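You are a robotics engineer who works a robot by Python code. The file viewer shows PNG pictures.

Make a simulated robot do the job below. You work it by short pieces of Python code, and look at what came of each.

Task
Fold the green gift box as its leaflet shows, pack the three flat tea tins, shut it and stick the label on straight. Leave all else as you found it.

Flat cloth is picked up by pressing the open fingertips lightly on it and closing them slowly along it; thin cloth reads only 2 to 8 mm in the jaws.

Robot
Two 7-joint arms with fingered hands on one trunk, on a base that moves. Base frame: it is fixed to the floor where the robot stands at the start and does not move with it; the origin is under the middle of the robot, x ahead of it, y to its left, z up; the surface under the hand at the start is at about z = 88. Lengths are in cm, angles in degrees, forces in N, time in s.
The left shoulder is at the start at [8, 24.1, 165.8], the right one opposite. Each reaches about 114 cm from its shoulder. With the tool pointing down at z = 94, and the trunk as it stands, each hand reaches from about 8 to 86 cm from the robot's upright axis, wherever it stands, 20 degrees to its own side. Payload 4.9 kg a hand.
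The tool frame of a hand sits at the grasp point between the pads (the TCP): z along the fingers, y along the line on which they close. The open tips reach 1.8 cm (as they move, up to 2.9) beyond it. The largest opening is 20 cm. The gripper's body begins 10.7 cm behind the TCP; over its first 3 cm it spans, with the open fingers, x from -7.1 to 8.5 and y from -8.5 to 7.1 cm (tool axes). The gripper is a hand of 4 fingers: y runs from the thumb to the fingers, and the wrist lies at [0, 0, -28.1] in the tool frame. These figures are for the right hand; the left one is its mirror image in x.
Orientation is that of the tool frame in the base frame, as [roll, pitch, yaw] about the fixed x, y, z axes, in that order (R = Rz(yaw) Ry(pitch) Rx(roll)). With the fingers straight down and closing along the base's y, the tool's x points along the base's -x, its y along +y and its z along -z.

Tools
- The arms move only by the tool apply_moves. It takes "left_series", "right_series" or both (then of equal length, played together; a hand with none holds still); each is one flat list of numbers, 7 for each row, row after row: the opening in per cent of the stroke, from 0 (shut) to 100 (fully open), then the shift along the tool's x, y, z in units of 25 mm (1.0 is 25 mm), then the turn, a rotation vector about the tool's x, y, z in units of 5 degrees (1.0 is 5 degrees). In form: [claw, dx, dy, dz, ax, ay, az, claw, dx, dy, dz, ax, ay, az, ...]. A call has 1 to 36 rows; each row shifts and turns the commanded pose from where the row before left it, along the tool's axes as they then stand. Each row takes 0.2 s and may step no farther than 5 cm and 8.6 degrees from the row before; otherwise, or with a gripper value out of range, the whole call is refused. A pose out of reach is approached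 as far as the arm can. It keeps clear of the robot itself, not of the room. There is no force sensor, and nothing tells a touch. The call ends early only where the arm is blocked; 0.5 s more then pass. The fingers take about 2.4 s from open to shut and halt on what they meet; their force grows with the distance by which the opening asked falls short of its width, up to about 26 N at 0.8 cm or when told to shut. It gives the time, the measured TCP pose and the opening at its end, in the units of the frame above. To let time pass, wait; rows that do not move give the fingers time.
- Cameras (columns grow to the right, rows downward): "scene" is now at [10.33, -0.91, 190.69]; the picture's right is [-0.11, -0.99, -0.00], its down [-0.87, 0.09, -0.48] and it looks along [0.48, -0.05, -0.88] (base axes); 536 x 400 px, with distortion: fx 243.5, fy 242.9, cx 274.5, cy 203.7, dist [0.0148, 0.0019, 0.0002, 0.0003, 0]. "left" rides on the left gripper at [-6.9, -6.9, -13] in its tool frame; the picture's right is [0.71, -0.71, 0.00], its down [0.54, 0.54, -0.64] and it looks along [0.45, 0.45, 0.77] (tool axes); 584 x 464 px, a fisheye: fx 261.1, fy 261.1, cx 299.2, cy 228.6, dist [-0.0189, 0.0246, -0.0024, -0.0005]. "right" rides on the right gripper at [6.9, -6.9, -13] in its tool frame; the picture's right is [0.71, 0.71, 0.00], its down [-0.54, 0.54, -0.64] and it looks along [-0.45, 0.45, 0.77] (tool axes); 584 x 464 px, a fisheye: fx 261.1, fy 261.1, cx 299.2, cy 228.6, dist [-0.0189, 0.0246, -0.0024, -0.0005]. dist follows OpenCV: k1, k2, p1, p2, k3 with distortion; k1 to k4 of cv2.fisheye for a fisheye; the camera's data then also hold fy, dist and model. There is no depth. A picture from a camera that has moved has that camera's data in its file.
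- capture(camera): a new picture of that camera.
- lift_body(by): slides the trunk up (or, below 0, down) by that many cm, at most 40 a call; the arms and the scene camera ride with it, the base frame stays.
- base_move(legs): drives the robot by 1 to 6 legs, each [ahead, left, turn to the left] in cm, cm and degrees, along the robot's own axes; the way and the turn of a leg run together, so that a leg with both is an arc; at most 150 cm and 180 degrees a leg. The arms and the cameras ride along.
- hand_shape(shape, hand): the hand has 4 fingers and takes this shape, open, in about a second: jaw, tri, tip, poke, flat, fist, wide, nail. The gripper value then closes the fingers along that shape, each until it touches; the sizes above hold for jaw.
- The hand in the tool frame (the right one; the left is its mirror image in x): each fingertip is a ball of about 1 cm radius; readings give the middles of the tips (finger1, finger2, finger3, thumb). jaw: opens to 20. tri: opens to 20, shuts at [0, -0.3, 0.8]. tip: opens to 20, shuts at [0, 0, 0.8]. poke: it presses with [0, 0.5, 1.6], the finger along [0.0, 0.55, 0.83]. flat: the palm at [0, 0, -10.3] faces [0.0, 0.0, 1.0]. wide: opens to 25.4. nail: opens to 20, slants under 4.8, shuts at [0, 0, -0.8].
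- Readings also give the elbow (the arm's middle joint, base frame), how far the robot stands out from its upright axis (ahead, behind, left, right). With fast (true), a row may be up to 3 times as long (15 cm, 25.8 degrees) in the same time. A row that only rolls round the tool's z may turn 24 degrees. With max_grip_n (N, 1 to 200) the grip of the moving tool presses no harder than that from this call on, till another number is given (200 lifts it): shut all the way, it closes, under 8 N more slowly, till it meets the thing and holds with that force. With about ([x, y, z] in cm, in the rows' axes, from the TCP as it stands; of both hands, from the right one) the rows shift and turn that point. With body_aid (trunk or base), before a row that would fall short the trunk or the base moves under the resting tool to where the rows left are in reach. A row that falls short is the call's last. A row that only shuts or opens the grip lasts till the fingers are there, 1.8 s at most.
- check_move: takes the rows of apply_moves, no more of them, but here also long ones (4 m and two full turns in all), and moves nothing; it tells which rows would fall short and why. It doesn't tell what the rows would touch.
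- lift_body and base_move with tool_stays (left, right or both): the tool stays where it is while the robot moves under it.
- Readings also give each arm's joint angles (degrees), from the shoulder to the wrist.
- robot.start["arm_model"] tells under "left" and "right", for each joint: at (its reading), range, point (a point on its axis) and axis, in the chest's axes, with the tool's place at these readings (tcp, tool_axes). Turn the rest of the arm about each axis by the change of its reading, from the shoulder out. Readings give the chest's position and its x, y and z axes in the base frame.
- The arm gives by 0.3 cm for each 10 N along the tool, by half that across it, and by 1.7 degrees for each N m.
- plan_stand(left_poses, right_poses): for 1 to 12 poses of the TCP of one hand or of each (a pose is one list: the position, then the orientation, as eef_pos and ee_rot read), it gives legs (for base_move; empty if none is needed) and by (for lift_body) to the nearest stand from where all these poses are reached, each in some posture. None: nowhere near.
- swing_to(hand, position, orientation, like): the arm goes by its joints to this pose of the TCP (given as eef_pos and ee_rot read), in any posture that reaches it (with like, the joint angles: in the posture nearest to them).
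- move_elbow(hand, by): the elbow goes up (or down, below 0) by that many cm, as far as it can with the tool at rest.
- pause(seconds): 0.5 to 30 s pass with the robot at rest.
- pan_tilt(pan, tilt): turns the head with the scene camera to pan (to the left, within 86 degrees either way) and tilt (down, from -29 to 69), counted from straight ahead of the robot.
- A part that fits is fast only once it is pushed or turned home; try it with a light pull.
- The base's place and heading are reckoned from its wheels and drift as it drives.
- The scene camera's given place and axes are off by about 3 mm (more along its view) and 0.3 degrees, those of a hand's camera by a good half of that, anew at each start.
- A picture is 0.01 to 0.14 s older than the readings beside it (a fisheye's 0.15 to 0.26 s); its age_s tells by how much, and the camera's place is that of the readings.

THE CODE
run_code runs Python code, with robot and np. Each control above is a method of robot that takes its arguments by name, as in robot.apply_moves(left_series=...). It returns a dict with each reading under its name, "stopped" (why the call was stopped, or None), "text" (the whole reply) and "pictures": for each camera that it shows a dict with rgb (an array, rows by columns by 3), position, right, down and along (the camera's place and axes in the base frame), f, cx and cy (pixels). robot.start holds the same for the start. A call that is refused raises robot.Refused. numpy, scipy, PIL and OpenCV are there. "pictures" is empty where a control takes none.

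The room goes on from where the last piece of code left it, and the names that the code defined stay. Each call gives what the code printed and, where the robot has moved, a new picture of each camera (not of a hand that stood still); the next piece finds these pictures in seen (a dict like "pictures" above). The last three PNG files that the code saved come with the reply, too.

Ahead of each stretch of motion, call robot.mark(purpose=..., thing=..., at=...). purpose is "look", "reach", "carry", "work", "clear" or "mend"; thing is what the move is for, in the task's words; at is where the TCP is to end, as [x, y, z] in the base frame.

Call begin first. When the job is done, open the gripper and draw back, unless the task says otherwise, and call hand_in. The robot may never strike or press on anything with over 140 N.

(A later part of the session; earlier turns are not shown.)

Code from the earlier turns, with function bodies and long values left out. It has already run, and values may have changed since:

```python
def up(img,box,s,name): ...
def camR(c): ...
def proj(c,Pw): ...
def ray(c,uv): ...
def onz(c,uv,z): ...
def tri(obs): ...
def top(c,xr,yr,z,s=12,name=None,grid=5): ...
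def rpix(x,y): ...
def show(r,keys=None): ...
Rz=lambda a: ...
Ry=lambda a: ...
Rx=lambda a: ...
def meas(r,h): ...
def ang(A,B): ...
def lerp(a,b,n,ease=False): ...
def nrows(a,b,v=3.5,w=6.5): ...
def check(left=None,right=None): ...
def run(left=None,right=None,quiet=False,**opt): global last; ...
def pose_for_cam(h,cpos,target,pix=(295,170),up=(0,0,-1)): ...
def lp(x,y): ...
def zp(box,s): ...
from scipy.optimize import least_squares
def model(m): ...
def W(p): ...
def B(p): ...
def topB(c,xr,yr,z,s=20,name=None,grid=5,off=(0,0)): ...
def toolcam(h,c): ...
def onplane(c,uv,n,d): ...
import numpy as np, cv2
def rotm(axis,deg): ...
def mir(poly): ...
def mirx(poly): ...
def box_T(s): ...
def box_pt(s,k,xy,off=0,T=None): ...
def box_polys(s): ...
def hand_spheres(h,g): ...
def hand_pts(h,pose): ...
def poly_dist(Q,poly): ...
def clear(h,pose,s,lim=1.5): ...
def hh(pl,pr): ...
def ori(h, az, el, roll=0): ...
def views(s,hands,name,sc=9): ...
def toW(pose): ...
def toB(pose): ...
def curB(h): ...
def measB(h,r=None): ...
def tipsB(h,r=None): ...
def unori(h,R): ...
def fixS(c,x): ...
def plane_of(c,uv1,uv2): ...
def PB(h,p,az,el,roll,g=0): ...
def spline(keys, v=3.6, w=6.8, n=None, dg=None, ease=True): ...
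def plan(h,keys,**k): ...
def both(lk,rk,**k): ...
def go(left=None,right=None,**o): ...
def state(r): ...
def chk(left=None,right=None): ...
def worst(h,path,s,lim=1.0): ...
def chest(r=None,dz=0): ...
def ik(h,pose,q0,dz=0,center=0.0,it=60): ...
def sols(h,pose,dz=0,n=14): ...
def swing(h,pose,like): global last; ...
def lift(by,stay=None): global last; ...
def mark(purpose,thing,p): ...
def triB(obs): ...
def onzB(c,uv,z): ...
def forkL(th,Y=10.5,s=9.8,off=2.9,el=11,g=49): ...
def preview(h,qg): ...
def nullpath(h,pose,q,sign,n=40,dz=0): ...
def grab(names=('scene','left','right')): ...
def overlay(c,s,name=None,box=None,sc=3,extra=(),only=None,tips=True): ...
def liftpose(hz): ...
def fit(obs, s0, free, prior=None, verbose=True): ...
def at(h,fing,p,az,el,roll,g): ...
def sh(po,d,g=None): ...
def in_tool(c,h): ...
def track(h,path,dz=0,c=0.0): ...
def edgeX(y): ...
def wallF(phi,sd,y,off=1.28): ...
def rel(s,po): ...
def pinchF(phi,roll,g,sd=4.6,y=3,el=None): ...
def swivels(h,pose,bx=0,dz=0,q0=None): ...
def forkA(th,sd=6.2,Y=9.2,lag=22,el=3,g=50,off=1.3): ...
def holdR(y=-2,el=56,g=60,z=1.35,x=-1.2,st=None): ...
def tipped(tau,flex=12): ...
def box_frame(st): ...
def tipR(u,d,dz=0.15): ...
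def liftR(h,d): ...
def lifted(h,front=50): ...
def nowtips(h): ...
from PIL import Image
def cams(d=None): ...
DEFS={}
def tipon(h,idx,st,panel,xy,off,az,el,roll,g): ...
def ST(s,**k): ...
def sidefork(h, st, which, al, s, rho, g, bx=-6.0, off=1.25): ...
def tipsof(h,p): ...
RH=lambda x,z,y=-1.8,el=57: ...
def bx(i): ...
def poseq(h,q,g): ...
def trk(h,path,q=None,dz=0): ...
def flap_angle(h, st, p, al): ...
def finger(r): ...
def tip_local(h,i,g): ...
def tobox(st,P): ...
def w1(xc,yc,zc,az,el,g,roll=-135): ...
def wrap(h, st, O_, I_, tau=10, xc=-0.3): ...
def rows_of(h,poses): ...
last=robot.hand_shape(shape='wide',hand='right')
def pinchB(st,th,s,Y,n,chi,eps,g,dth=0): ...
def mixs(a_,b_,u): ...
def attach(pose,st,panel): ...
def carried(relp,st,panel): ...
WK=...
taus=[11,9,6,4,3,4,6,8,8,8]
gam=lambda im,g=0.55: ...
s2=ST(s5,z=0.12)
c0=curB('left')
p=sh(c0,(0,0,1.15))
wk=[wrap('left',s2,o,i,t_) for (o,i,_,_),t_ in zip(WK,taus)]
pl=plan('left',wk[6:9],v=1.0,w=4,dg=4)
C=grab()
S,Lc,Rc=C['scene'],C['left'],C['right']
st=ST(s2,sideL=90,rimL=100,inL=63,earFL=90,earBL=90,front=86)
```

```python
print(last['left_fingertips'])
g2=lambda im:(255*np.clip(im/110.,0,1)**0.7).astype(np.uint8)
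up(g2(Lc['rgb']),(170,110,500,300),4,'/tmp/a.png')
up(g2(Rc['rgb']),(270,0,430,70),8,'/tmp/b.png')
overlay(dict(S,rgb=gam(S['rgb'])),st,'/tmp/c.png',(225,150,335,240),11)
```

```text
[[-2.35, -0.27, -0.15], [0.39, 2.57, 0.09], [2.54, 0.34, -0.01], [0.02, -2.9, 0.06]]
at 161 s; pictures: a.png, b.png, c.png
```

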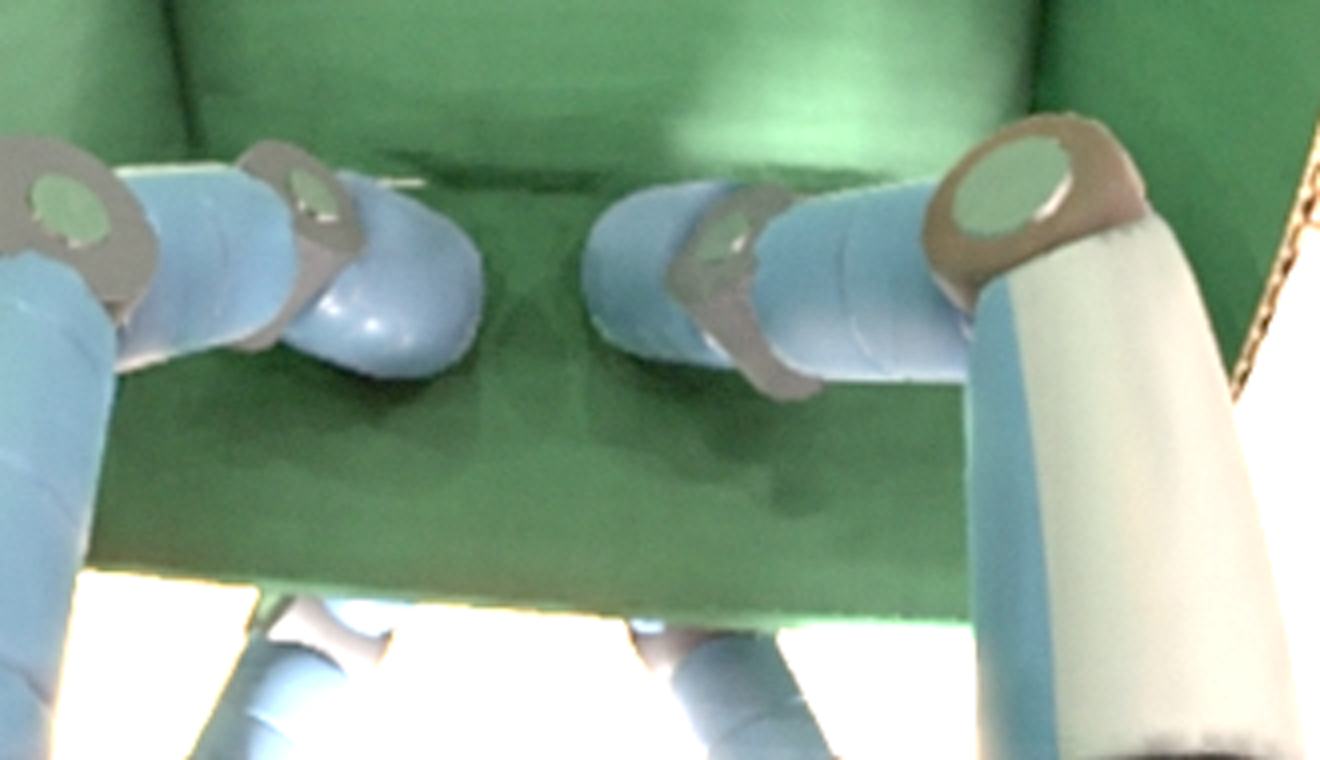

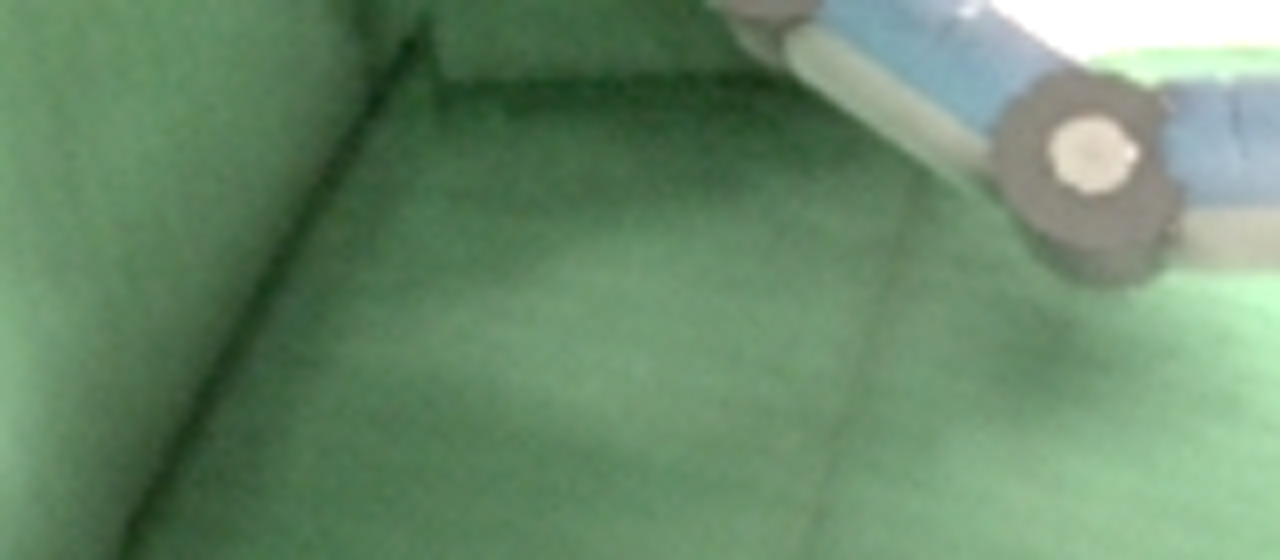

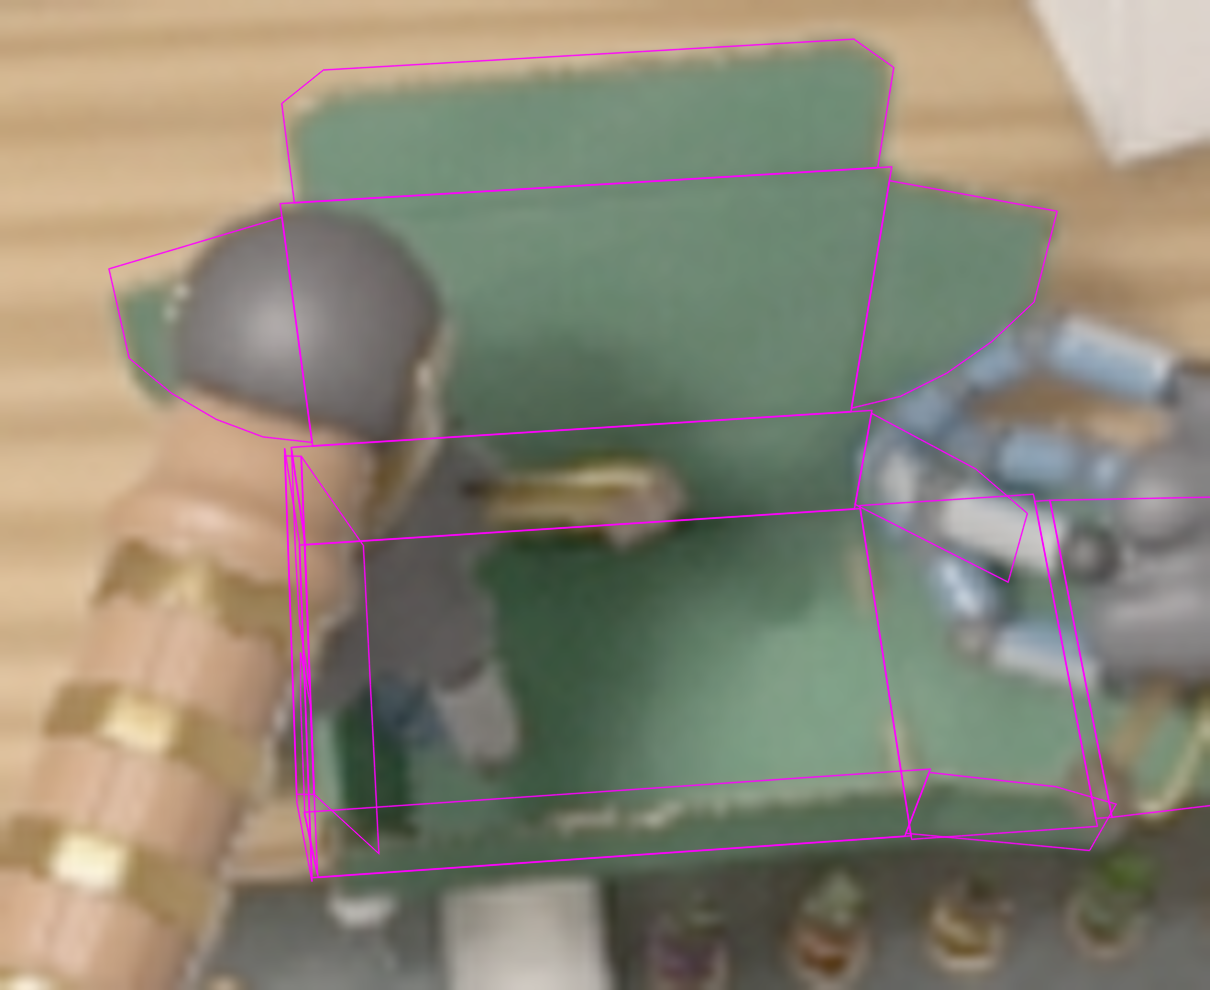

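```python
def fit2(pts,lines,s0,free,prior=None,verbose=True):
    # pts: (cam,uv,panel,xy); lines: (cam,uv,panel,xy1,xy2[,off])
    def mk(x): s=dict(s0); s.update(dict(zip(free,x))); return s
    def res(x):
        s=mk(x); T=box_T(s); o=[proj(c,W(box_pt(s,k,xy,0,T)))-np.array(uv) for c,uv,k,xy in pts]
        for L in lines:
            c,uv,k,p1,p2=L[:5]; off=L[5] if len(L)>5 else 0
            Q=proj(c,W(np.linspace(box_pt(s,k,p1,off,T),box_pt(s,k,p2,off,T),40))); i=min(np.linalg.norm(Q-uv,axis=1).argmin(),38)
            e=Q[i+1]-Q[i]; e/=np.linalg.norm(e); d=np.array(uv)-Q[i]; o.append([e[0]*d[1]-e[1]*d[0]])
        return np.r_[np.concatenate(o),[(x[i]-s0.get(k,0))/(prior or {}).get(k,100) for i,k in enumerate(free)]]
    f=least_squares(res,[s0.get(k,0) for k in free],loss='soft_l1'); s=mk(f.x)
    if verbose: print({k:round(float(s[k]),1) for k in free}); print(f.fun[:-len(free)].round(1).tolist())
    return s
za=zp((170,110),4); zb=zp((130,60),3.2); zs=zp((225,150),11); zr=zp((270,0),8)
pts=[(Lc,(507,58),'front',(-13.95,0)),(S,zs(1057,228),'dustR',(26.8,-17.2)),(S,zs(114,298),'dustL',(26.8,17.2)),(S,zs(852,545),'base',(5.65,-11.35)),(S,zs(888,715),'base',(-2.45,-11.35)),(S,zs(620,822),'front',(-14.2,0)),(Lc,za(425,182),'inL',(2.55,27.4)),(Rc,zr(440,82),'inL',(7.03,27.05))]
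lines=[(Lc,za(170,20),'base',(7.5,-11),(7.5,11),.1),(Lc,za(192,145),'base',(7.5,-11),(7.5,11),.1),(Lc,za(1046,10),'base',(-7.5,-11),(-7.5,11),.1),(Lc,za(1035,100),'base',(-7.5,-11),(-7.5,11),.1),
(Lc,za(1310,185),'front',(-15,-11),(-15,11)),(Lc,za(1240,385),'front',(-15,-11),(-15,11)),(Lc,za(90,568),'sideL',(-7,19.35),(7,19.35),-.1),(Lc,za(500,607),'sideL',(-7,19.35),(7,19.35),-.1),(Lc,za(960,622),'sideL',(-7,19.35),(7,19.35),-.1),(Lc,za(530,192),'inL',(-7,27.05),(7,27.05),-.1),(Rc,zr(760,72),'inL',(7.4,20),(7.03,27.05),-.1)]
for r1_ in(90,120,150):
    s6=fit2(pts,lines,ST(st,rimL=r1_,inL=160-r1_),['x','y','yaw','front','back','sideL','inL'],prior={'sideL':3})
    print('  tab',tobox(s6,box_pt(s6,'inL',(0,27.4))).round(2),'tips',tobox(s6,tipsB('left')).round(1).tolist())
```

```text
code137:9: RuntimeWarning: invalid value encountered in divide
  e=Q[i+1]-Q[i]; e/=np.linalg.norm(e); d=np.array(uv)-Q[i]; o.append([e[0]*d[1]-e[1]*d[0]])
{'x': -8.4, 'y': -4.9, 'yaw': -0.7, 'front': 83.4, 'back': 88.4, 'sideL': 94.8, 'inL': 67.3}
[-1.3, -0.3, -0.2, -0.9, -0.8, 1.1, 0.1, 0.9, -0.0, 1.0, 1.4, 0.1, 6.1, -0.1, -1.2, 0.3, 0.1, 0.6, -0.2, -1.3, 1.0, 0.1, -0.5, 0.2, 3.8, 0.2, 2.7]
  tab [-0.    8.35  0.53] tips [[2.3, 8.6, 4.8], [2.6, 12.5, 4.6], [-0.5, 12.6, 4.3], [-1.1, 8.6, 4.0]]
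{'x': -8.4, 'y': -4.9, 'yaw': -0.9, 'front': 83.3, 'back': 88.3, 'sideL': 94.5, 'inL': 37.7}
[-1.1, -0.2, -0.1, -0.9, -0.7, 0.9, 0.2, 0.9, 0.0, 1.1, 1.5, 0.1, 6.8, -0.2, -3.7, -0.4, -0.0, 0.4, -0.3, -1.5, 1.1, -0.0, -0.6, 0.3, 4.1, 0.0, 2.0]
  tab [-0.    8.52  0.21] tips [[2.3, 8.6, 4.8], [2.6, 12.6, 4.6], [-0.5, 12.6, 4.3], [-1.1, 8.6, 4.0]]
{'x': -8.4, 'y': -4.9, 'yaw': -0.9, 'front': 83.2, 'back': 88.3, 'sideL': 94.5, 'inL': 6.2}
[-1.0, -0.2, -0.1, -0.9, -0.7, 0.9, 0.2, 0.9, 0.1, 1.1, 1.5, 0.1, 7.2, -0.4, -5.0, -0.7, -0.1, 0.3, -0.4, -1.6, 1.1, -0.0, -0.6, 0.3, 4.2, -0.0, 1.1]
  tab [0.   8.59 0.06] tips [[2.3, 8.6, 4.8], [2.6, 12.6, 4.6], [-0.5, 12.6, 4.3], [-1.2, 8.6, 4.0]]
at 161 s; pictures: none, as the robot has not moved
```

```python
s2=ST(s6,sideL=92,rimL=120,inL=38)
pa=wrap('left',s2,(13.6,4.1),(7.4,4.1),6,-0.2); pb=wrap('left',s2,(13.5,2.05),(7.3,2.05),4,-0.2); pc=wrap('left',s2,(13.1,2.05),(10.1,2.05),4,-0.2)
print(pa[2],pc[2],clear('left',pb,s2,0.8))
path=plan('left',[pa],n=2)+[pa]+spline([pa,pb],n=3)
path+=[[pb[0]+(pc[0]-pb[0])*u,pc[1],g_] for u,g_ in((.3,26),(.6,16),(.85,6),(1,0),(1,0),(1,0),(1,0))]
mark('work','green gift box: squeeze left inner wall until the tabs catch',pc[0])
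r=go(left=path)
C=grab(); S,Lc,Rc=C['scene'],C['left'],C['right']; print(tobox(s2,tipsB('left')).round(1),last['left_fingertips'])
st=ST(s2,sideL=90,rimL=90,inL=90)
overlay(dict(Lc,rgb=g2(Lc['rgb'])),st,'/tmp/b.png',(130,60,500,360),3.2)
```

```text
33.84062043356594 11.213203435596423 {'base': (0.55, 55), 'earBL': (0.77, 27), 'earFL': (0.77, 13), 'sideL': (0.58, 13), 'inL': (0.61, 55)}
t 164.6 stopped None chest z 160.8
left [-8.52  6.66  2.47] [ 4.5 85.6 95.5] gap 4.67 err [-0.06 -0.03 -0.38] 0.6 elbow [-49.  23.  29.] q [-41.6, 8.8, 19.6, 89.5, -5.0, -93.7, 66.8]
right [ -1.9  -18.19   5.87] [ 47.7  20.2 -95.6] gap 3.16 err [-0.09 -0.23 -0.09] 0.6 elbow [-56. -21.  28.] q [-11.6, -1.3, 35.3, 79.7, 73.2, -69.9, -55.9]
[[ 1.4  9.5  2.2]
 [ 0.4 12.5  2.3]
 [-1.2 12.3  2. ]
 [-2.6  9.3  1.9]] [[-2.61, -0.27, 0.34], [0.12, 1.13, 0.24], [1.11, -0.14, 0.38], [0.02, -3.2, 0.33]]
at 165 s; pictures: scene, left, b.png
```

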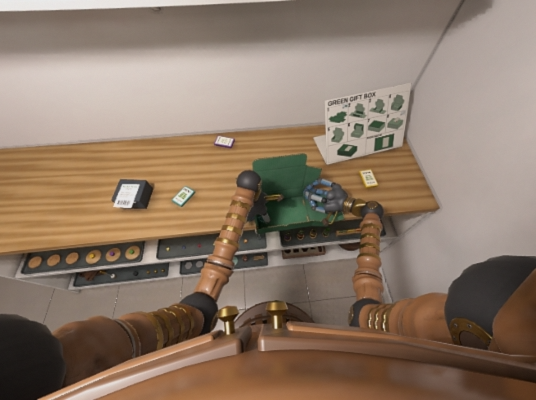

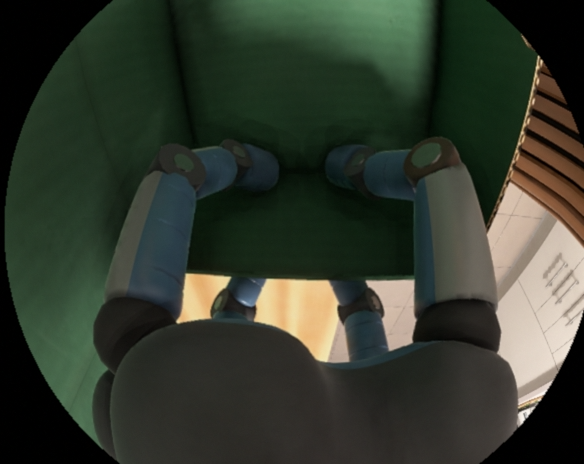

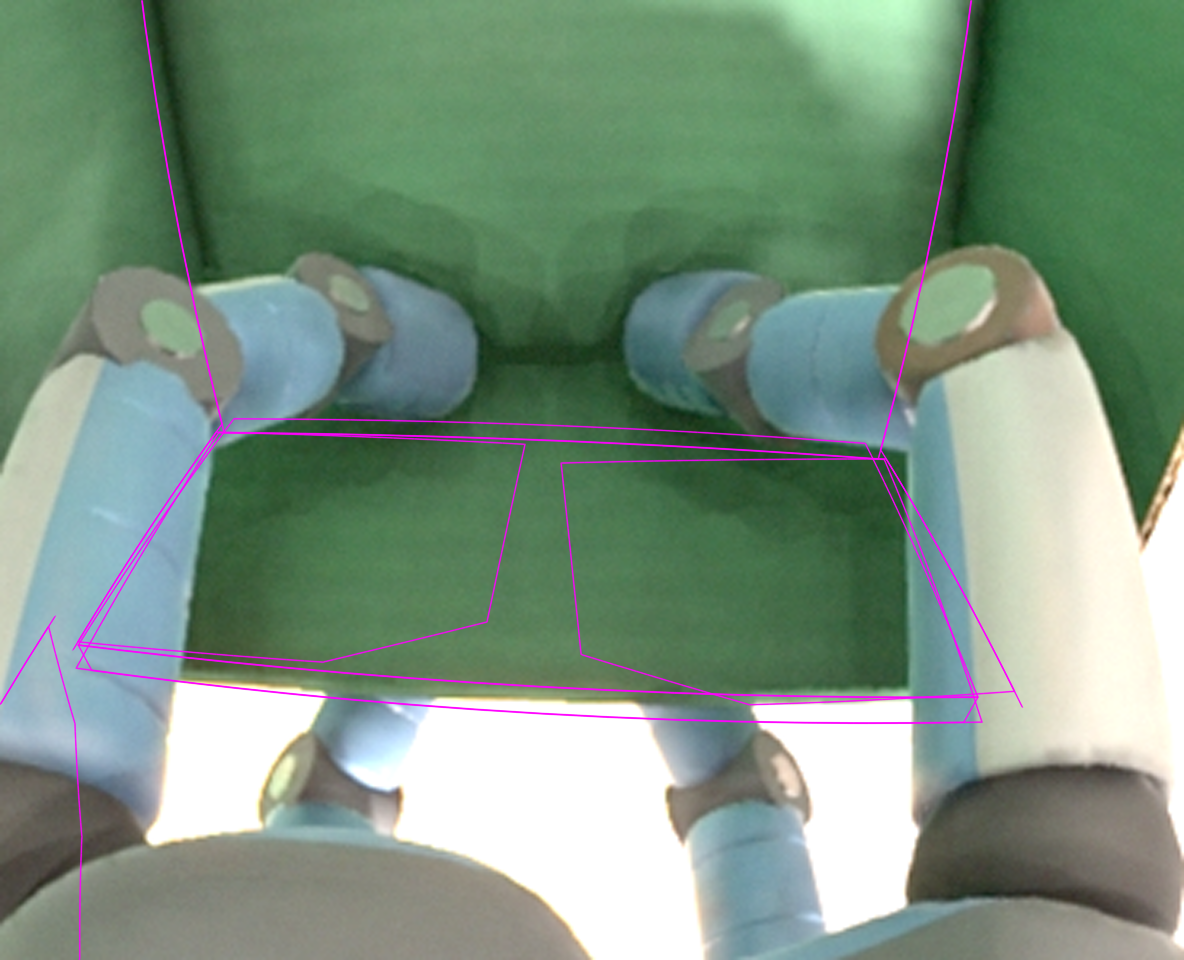

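```python
g3=lambda im,m=70:(255*np.clip(im/m,0,1)**0.8).astype(np.uint8)
up(g3(Lc['rgb']),(170,110,450,290),4.6,'/tmp/a.png')
up(g3(Rc['rgb']),(290,0,410,60),10,'/tmp/b.png')
overlay(dict(S,rgb=gam(S['rgb'])),st,'/tmp/c.png',(225,150,335,240),11)
```

```text
at 165 s; pictures: a.png, b.png, c.png
```

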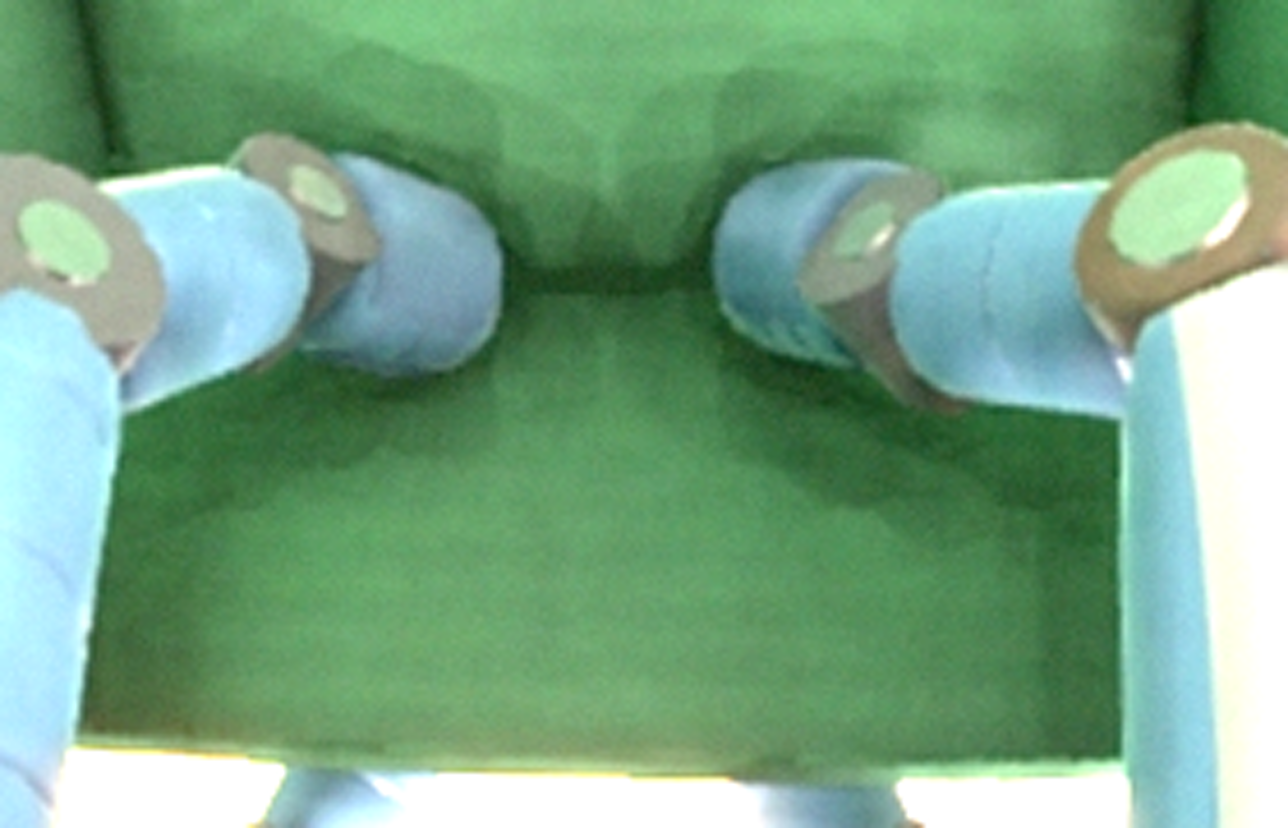

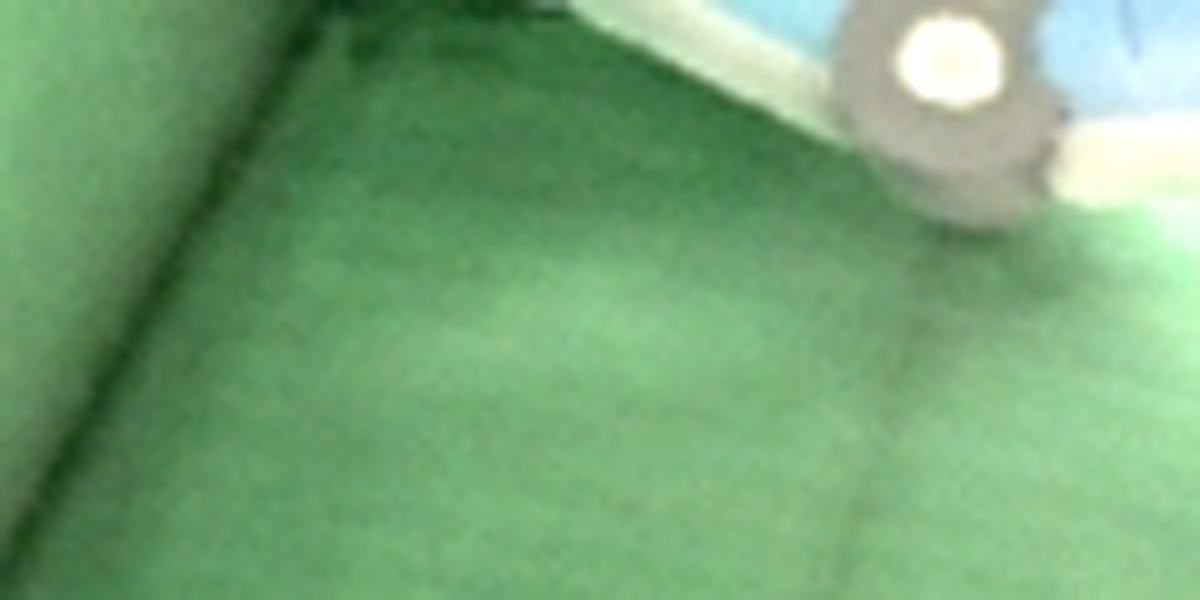

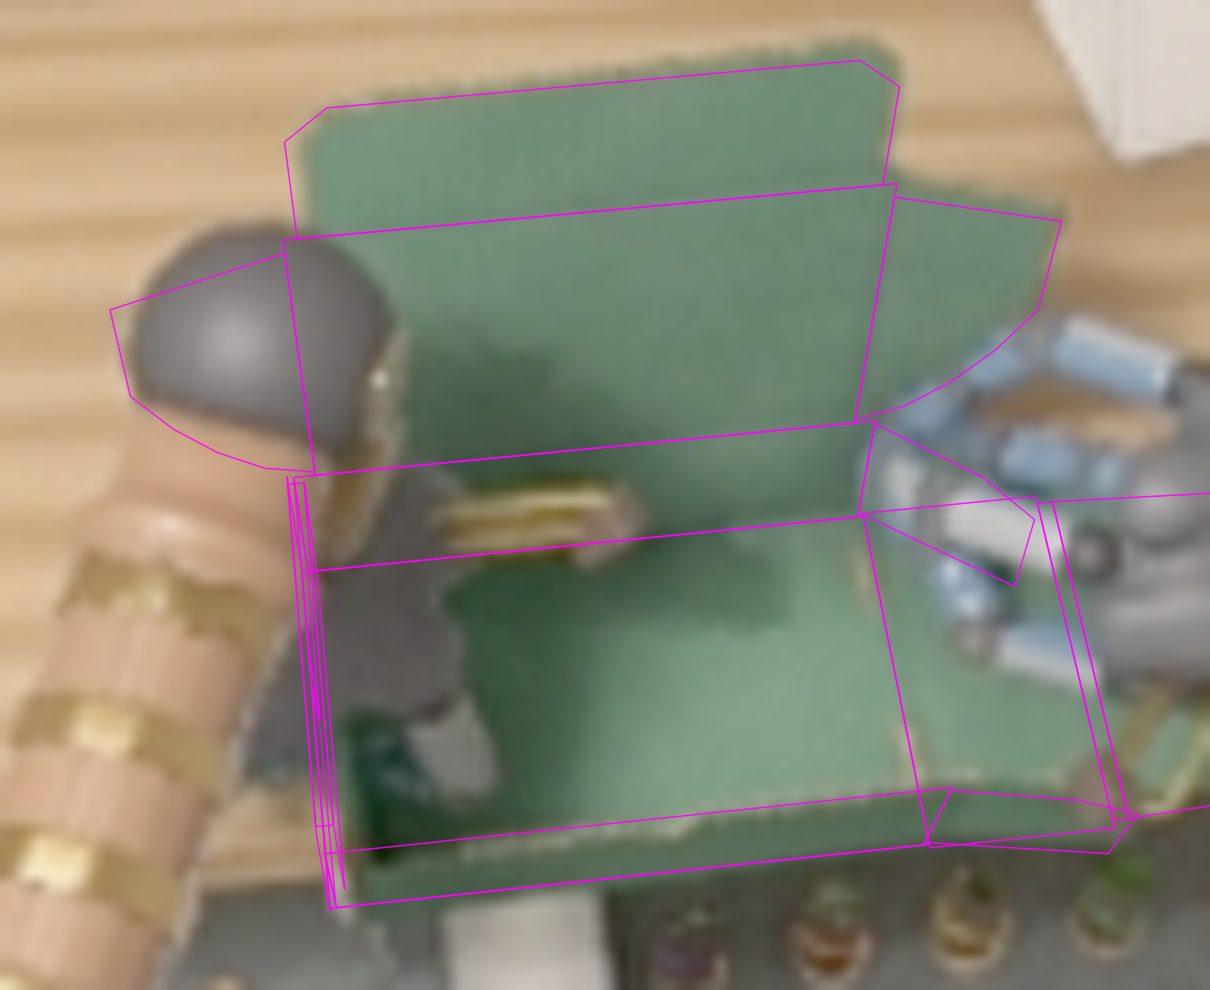

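```python
za=zp((170,110),4.6)
pts=[(S,zs(1065,210),'dustR',(26.8,-17.2)),(S,zs(856,548),'base',(5.65,-11.35)),(S,zs(868,605),'base',(2.45,-11.35)),(S,zs(896,718),'base',(-2.45,-11.35)),(S,zs(645,835),'front',(-14.2,0)),(S,zs(890,165),'lid',(29.85,-10.8))]
lines=[(Lc,za(78,10),'base',(7.5,-11),(7.5,11),.1),(Lc,za(115,150),'base',(7.5,-11),(7.5,11),.1),(Lc,za(1195,10),'base',(-7.5,-11),(-7.5,11),.1),(Lc,za(1185,100),'base',(-7.5,-11),(-7.5,11),.1),
(Lc,zb(1182,440),'front',(-15,0),(-15,11)),(Lc,zb(1146,540),'front',(-15,0),(-15,11)),(Lc,za(80,746),'sideL',(-7,19.35),(7,19.35),-.1),(Lc,za(600,774),'sideL',(-7,19.35),(7,19.35),-.1),(Lc,za(1100,775),'sideL',(-7,19.35),(7,19.35),-.1),(Lc,za(605,293),'inL',(-7,27.05),(7,27.05),-.1),(S,zs(340,850),'sideL',(-7.7,19.35),(7.7,19.35)),(S,zs(322,740),'sideL',(-7.7,19.35),(7.7,19.35))]
for r1_ in(80,100,120):
    s6=fit2(pts,lines,ST(st,rimL=r1_,inL=175-r1_),['x','y','yaw','front','back','sideL','inL'],prior={'sideL':1.5})
    print('  tab',tobox(s6,box_pt(s6,'inL',(0,27.4))).round(2),'tips',tobox(s6,tipsB('left')).round(1).tolist())
    T_=box_T(s6); print('  tips off inner',((tipsB('left')-T_['inL'][1])@T_['inL'][0])[:,2].round(2),'off side',((tipsB('left')-T_['sideL'][1])@T_['sideL'][0])[:,2].round(2))
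```

```text
{'x': -8.5, 'y': -5.2, 'yaw': 1.8, 'front': 83.2, 'back': 88.1, 'sideL': 90.9, 'inL': 90.5}
[-1.0, -0.6, 0.1, -0.0, 0.5, 0.8, 0.4, 0.0, 1.3, -0.8, 0.1, 0.7, 0.8, -0.3, 0.1, -0.7, 1.1, -1.1, 0.2, 0.3, -0.1, 0.0, -0.0, -0.3]
  tab [ 0.   10.04  0.43] tips [[1.9, 9.8, 2.2], [1.1, 12.7, 2.3], [-0.5, 12.6, 2.0], [-2.0, 9.8, 2.0]]
  tips off inner [-0.52  2.39  2.32 -0.5 ] off side [ 2.09 -0.87 -0.76  2.11]
{'x': -8.5, 'y': -5.2, 'yaw': 1.8, 'front': 83.2, 'back': 88.1, 'sideL': 90.9, 'inL': 71.6}
[-1.0, -0.6, 0.1, -0.0, 0.5, 0.8, 0.4, 0.0, 1.3, -0.8, 0.1, 0.7, 0.8, -0.3, 0.1, -0.7, 1.1, -1.1, 0.2, 0.3, -0.1, 0.0, -0.0, -0.3]
  tab [ 0.   10.17  0.19] tips [[1.9, 9.8, 2.2], [1.1, 12.7, 2.3], [-0.5, 12.6, 2.0], [-2.0, 9.8, 2.0]]
  tips off inner [-0.66  2.26  2.19 -0.64] off side [ 2.09 -0.87 -0.76  2.11]
{'x': -8.5, 'y': -5.2, 'yaw': 1.8, 'front': 83.2, 'back': 88.1, 'sideL': 90.9, 'inL': 51.9}
[-1.0, -0.6, 0.1, -0.0, 0.5, 0.8, 0.4, 0.0, 1.3, -0.8, 0.1, 0.7, 0.8, -0.3, 0.1, -0.7, 1.1, -1.1, 0.2, 0.3, -0.1, 0.0, -0.0, -0.3]
  tab [ 0.   10.29 -0.03] tips [[1.9, 9.8, 2.2], [1.1, 12.7, 2.3], [-0.5, 12.6, 2.0], [-2.0, 9.8, 1.9]]
  tips off inner [-0.79  2.13  2.06 -0.77] off side [ 2.09 -0.87 -0.76  2.11]
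at 165 s; pictures: none, as the robot has not moved
```

```python
import inspect
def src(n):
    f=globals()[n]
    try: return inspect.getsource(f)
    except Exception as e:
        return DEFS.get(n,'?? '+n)
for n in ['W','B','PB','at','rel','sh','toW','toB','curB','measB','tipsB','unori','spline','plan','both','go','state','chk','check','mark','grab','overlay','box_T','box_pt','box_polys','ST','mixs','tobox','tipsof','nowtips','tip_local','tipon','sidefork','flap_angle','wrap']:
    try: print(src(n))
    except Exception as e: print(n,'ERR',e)
```

```text
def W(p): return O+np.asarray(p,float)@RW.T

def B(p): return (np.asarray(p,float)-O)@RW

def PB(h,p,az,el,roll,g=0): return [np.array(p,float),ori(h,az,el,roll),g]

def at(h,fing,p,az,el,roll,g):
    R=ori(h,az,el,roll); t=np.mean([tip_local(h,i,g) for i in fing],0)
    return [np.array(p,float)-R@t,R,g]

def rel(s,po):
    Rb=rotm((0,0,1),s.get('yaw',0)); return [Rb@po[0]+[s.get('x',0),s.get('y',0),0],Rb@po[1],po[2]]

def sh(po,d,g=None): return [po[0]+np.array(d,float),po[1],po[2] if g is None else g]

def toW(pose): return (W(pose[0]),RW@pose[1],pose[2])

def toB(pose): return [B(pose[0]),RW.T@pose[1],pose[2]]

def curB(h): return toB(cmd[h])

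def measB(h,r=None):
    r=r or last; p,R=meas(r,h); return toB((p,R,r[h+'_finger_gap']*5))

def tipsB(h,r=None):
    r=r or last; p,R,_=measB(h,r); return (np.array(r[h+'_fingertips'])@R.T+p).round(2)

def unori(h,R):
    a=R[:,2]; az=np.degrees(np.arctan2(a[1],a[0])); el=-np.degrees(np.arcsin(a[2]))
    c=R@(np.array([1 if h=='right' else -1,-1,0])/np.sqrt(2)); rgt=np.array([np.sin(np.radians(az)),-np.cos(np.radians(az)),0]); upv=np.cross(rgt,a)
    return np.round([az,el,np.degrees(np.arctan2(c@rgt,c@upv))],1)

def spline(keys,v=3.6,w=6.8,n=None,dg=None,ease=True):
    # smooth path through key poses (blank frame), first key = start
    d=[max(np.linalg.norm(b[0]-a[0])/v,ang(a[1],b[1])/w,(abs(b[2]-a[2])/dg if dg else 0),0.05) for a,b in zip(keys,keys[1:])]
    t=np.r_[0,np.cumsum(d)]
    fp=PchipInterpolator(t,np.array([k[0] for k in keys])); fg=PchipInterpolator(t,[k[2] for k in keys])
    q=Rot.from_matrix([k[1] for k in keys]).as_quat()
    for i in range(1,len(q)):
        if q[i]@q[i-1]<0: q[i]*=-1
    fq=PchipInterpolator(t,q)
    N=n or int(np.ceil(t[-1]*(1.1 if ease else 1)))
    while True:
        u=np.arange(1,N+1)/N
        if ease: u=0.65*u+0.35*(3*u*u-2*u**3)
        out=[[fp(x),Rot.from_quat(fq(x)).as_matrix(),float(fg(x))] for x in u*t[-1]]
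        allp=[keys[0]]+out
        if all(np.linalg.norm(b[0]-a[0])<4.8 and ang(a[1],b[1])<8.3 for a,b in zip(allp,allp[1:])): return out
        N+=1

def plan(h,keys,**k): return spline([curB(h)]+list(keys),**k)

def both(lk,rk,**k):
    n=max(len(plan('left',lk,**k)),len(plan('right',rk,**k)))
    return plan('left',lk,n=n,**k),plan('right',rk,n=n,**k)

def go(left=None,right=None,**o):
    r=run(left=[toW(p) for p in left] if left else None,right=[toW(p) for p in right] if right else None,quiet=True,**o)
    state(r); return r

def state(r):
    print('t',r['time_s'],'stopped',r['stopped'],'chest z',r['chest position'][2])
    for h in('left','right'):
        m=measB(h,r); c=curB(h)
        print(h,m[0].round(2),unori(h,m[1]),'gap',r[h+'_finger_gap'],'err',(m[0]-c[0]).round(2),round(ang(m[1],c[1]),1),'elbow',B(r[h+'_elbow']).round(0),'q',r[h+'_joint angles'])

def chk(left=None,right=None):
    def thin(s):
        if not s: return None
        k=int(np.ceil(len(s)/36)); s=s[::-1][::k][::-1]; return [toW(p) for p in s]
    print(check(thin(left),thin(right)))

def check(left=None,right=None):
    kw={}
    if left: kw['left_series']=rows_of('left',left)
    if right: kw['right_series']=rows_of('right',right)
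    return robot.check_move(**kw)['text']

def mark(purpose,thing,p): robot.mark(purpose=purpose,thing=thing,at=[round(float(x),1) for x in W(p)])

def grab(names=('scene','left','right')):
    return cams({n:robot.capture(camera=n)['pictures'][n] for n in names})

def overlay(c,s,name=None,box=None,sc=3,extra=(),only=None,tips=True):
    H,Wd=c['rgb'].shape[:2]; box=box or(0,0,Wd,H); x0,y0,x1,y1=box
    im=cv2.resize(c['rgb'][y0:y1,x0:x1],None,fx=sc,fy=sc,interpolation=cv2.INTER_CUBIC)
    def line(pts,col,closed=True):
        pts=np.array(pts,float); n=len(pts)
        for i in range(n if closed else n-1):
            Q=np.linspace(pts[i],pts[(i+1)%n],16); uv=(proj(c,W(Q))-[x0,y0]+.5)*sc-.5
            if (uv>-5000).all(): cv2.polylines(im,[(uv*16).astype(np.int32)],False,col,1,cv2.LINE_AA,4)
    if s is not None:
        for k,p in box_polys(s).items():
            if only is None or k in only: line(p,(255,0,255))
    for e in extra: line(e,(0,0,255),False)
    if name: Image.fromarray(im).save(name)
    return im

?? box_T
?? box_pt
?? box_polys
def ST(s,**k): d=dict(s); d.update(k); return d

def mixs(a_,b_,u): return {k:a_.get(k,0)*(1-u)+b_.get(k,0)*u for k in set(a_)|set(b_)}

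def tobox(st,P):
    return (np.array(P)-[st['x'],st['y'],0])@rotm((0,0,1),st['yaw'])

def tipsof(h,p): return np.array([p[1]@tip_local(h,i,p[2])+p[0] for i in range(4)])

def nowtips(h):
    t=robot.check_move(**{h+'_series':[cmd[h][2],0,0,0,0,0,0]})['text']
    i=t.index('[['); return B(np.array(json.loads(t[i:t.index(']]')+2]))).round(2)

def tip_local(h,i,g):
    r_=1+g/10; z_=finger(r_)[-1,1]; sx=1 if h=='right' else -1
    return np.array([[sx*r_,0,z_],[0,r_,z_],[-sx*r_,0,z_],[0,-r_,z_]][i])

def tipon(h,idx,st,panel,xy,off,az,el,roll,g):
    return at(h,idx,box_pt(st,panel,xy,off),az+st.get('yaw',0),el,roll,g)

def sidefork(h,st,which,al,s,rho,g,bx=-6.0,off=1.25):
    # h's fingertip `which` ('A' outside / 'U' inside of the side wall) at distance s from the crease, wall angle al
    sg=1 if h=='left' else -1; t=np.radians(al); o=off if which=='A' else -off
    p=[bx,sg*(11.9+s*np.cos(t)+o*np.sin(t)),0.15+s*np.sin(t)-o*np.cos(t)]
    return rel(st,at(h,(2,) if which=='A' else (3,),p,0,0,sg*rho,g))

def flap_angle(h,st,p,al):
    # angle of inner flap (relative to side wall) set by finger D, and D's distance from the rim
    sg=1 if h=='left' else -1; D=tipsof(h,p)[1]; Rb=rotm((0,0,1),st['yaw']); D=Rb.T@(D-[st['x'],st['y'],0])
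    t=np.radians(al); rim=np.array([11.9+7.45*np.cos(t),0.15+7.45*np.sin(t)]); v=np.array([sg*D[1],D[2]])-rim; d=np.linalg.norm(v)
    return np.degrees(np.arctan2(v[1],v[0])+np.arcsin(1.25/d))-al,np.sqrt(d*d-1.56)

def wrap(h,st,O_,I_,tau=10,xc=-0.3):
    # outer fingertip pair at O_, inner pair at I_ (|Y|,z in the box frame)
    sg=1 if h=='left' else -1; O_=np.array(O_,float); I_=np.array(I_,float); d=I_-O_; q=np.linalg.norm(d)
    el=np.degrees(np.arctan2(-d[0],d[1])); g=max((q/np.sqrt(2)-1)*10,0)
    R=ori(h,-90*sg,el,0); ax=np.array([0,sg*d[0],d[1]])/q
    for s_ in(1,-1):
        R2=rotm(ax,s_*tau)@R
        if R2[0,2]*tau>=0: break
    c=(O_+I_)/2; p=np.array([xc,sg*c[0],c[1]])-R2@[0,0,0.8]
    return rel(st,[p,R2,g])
at 165 s; pictures: none, as the robot has not moved
```

```python
s2=dict(s6)
C=grab()
up(gam(C['scene']['rgb'],0.8),(150,90,400,280),4,'a.png')
up(gam(C['left']['rgb']),(0,0,584,464),2,'b.png')
up(gam(C['right']['rgb']),(0,0,584,464),2,'c.png')
state(last)
print(tobox(s6,nowtips('left')).round(2)); print(tobox(s6,nowtips('right')).round(2))
```

```text
t 164.6 stopped None chest z 160.8
left [-8.52  6.66  2.47] [ 4.5 85.6 95.5] gap 4.67 err [-0.06 -0.03 -0.38] 0.6 elbow [-49.  23.  29.] q [-41.6, 8.8, 19.6, 89.5, -5.0, -93.7, 66.8]
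right [ -1.9  -18.19   5.87] [ 47.7  20.2 -95.6] gap 3.16 err [-0.09 -0.23 -0.09] 0.6 elbow [-56. -21.  28.] q [-11.6, -1.3, 35.3, 79.7, 73.2, -69.9, -55.9]
[[ 1.8  10.06  2.5 ]
 [ 1.07 12.75  2.4 ]
 [-0.29 12.7   2.3 ]
 [-1.84 10.01  2.2 ]]
[[  5.69 -12.1    6.6 ]
 [  7.   -13.38   6.8 ]
 [  6.51 -13.67   5.5 ]
 [  5.36 -12.53   4.8 ]]
at 165 s; pictures: scene, a.png, b.png, c.png
```

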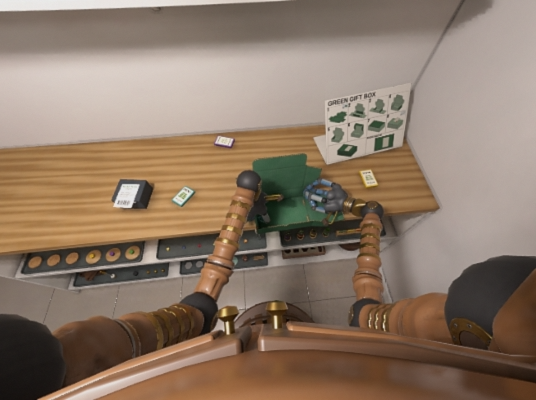

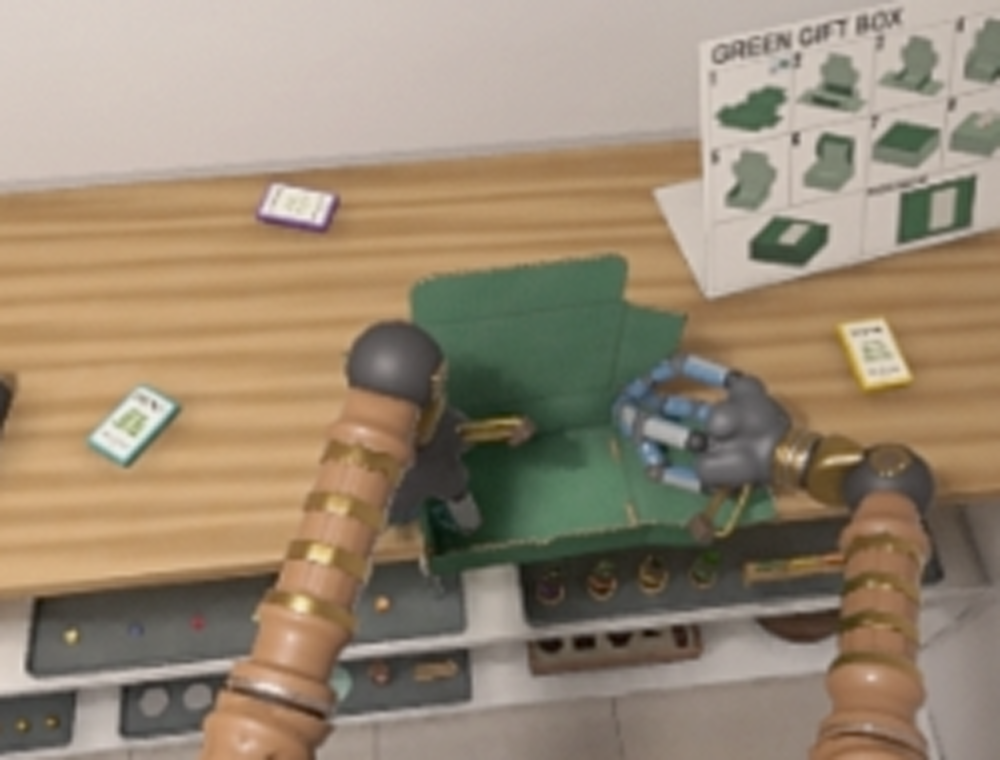

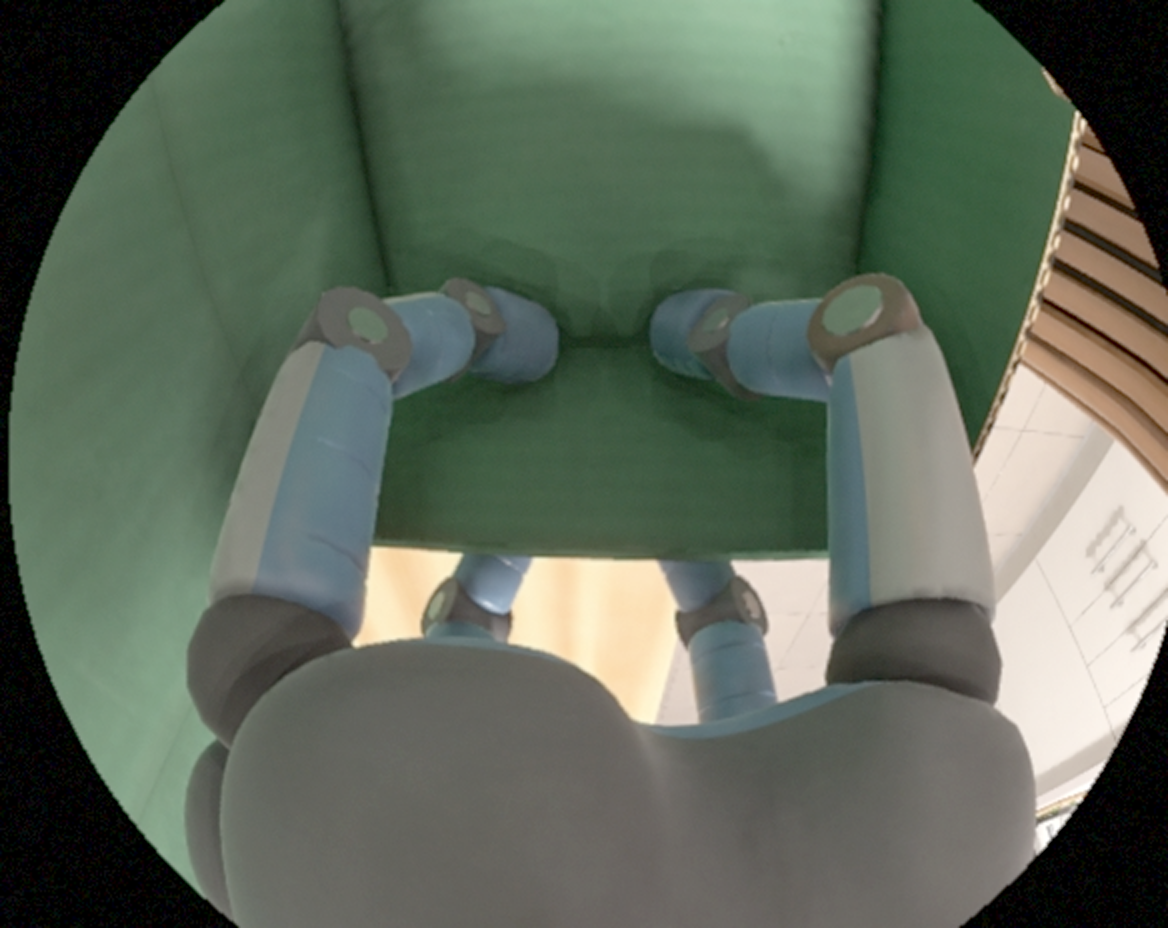

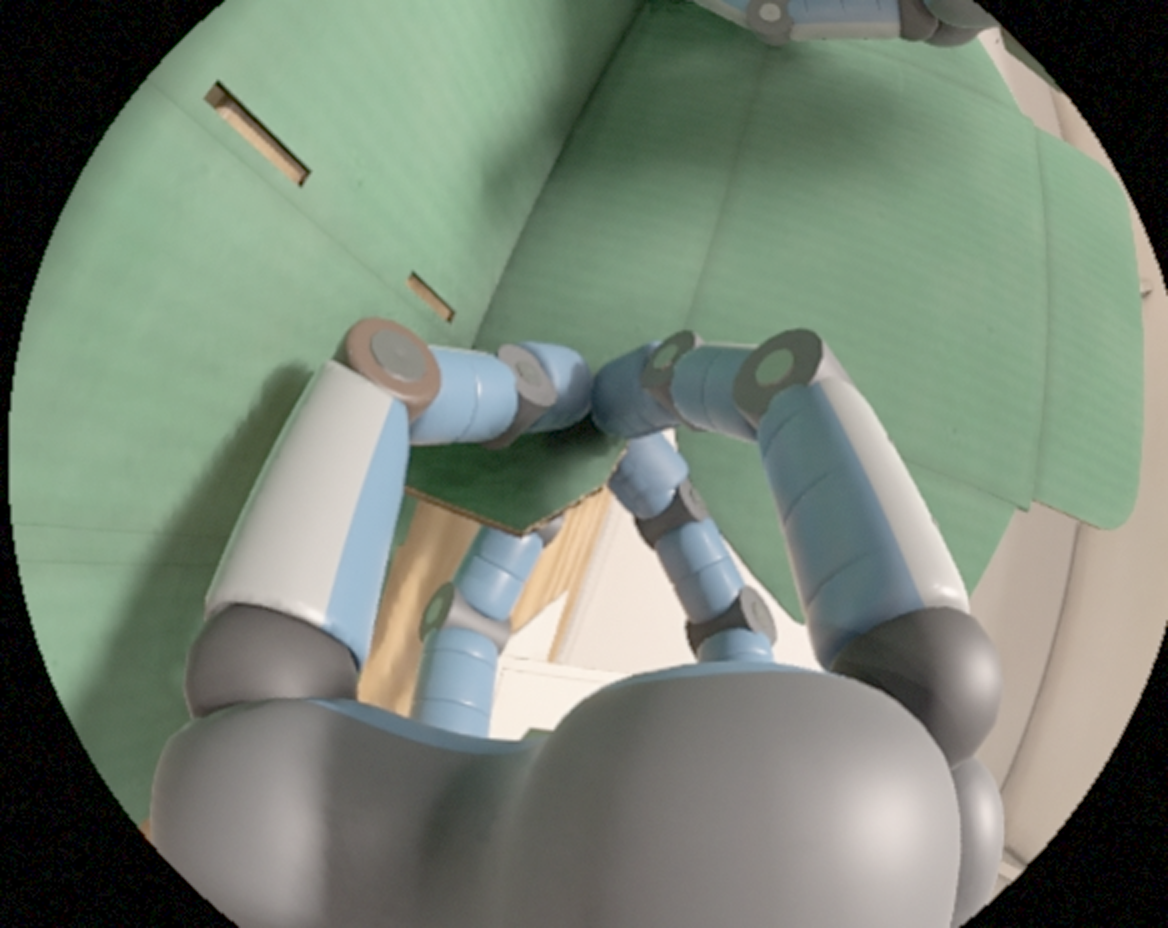

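```python
c=dict(C['left']); c['rgb']=g2(c['rgb'])
sL=ST(s6,rimL=90,inL=90,sideL=90)
slots=[[box_pt(s6,'base',(sx*2.45,11.35),0),box_pt(s6,'base',(sx*5.65,11.35),0)] for sx in(1,-1)]
i1=overlay(c,s6,None,(140,90,470,310),4,extra=slots,only=['base','inL','rimL','front','back'])
i2=overlay(c,sL,None,(140,90,470,310),4,extra=slots,only=['base','inL','rimL','front','back'])
Image.fromarray(i1).save('a.png'); Image.fromarray(i2).save('b.png')
up(g3(C['left']['rgb'],60),(140,90,470,310),4,'c.png')
print(last['left_fingertips'], tobox(s6,tipsB('left')).round(2))
```

```text
[[-2.61, -0.27, 0.34], [0.12, 1.13, 0.24], [1.11, -0.14, 0.38], [0.02, -3.2, 0.33]] [[ 1.93  9.78  2.24]
 [ 1.13 12.74  2.29]
 [-0.46 12.63  2.03]
 [-2.    9.76  1.95]]
at 165 s; pictures: a.png, b.png, c.png
```

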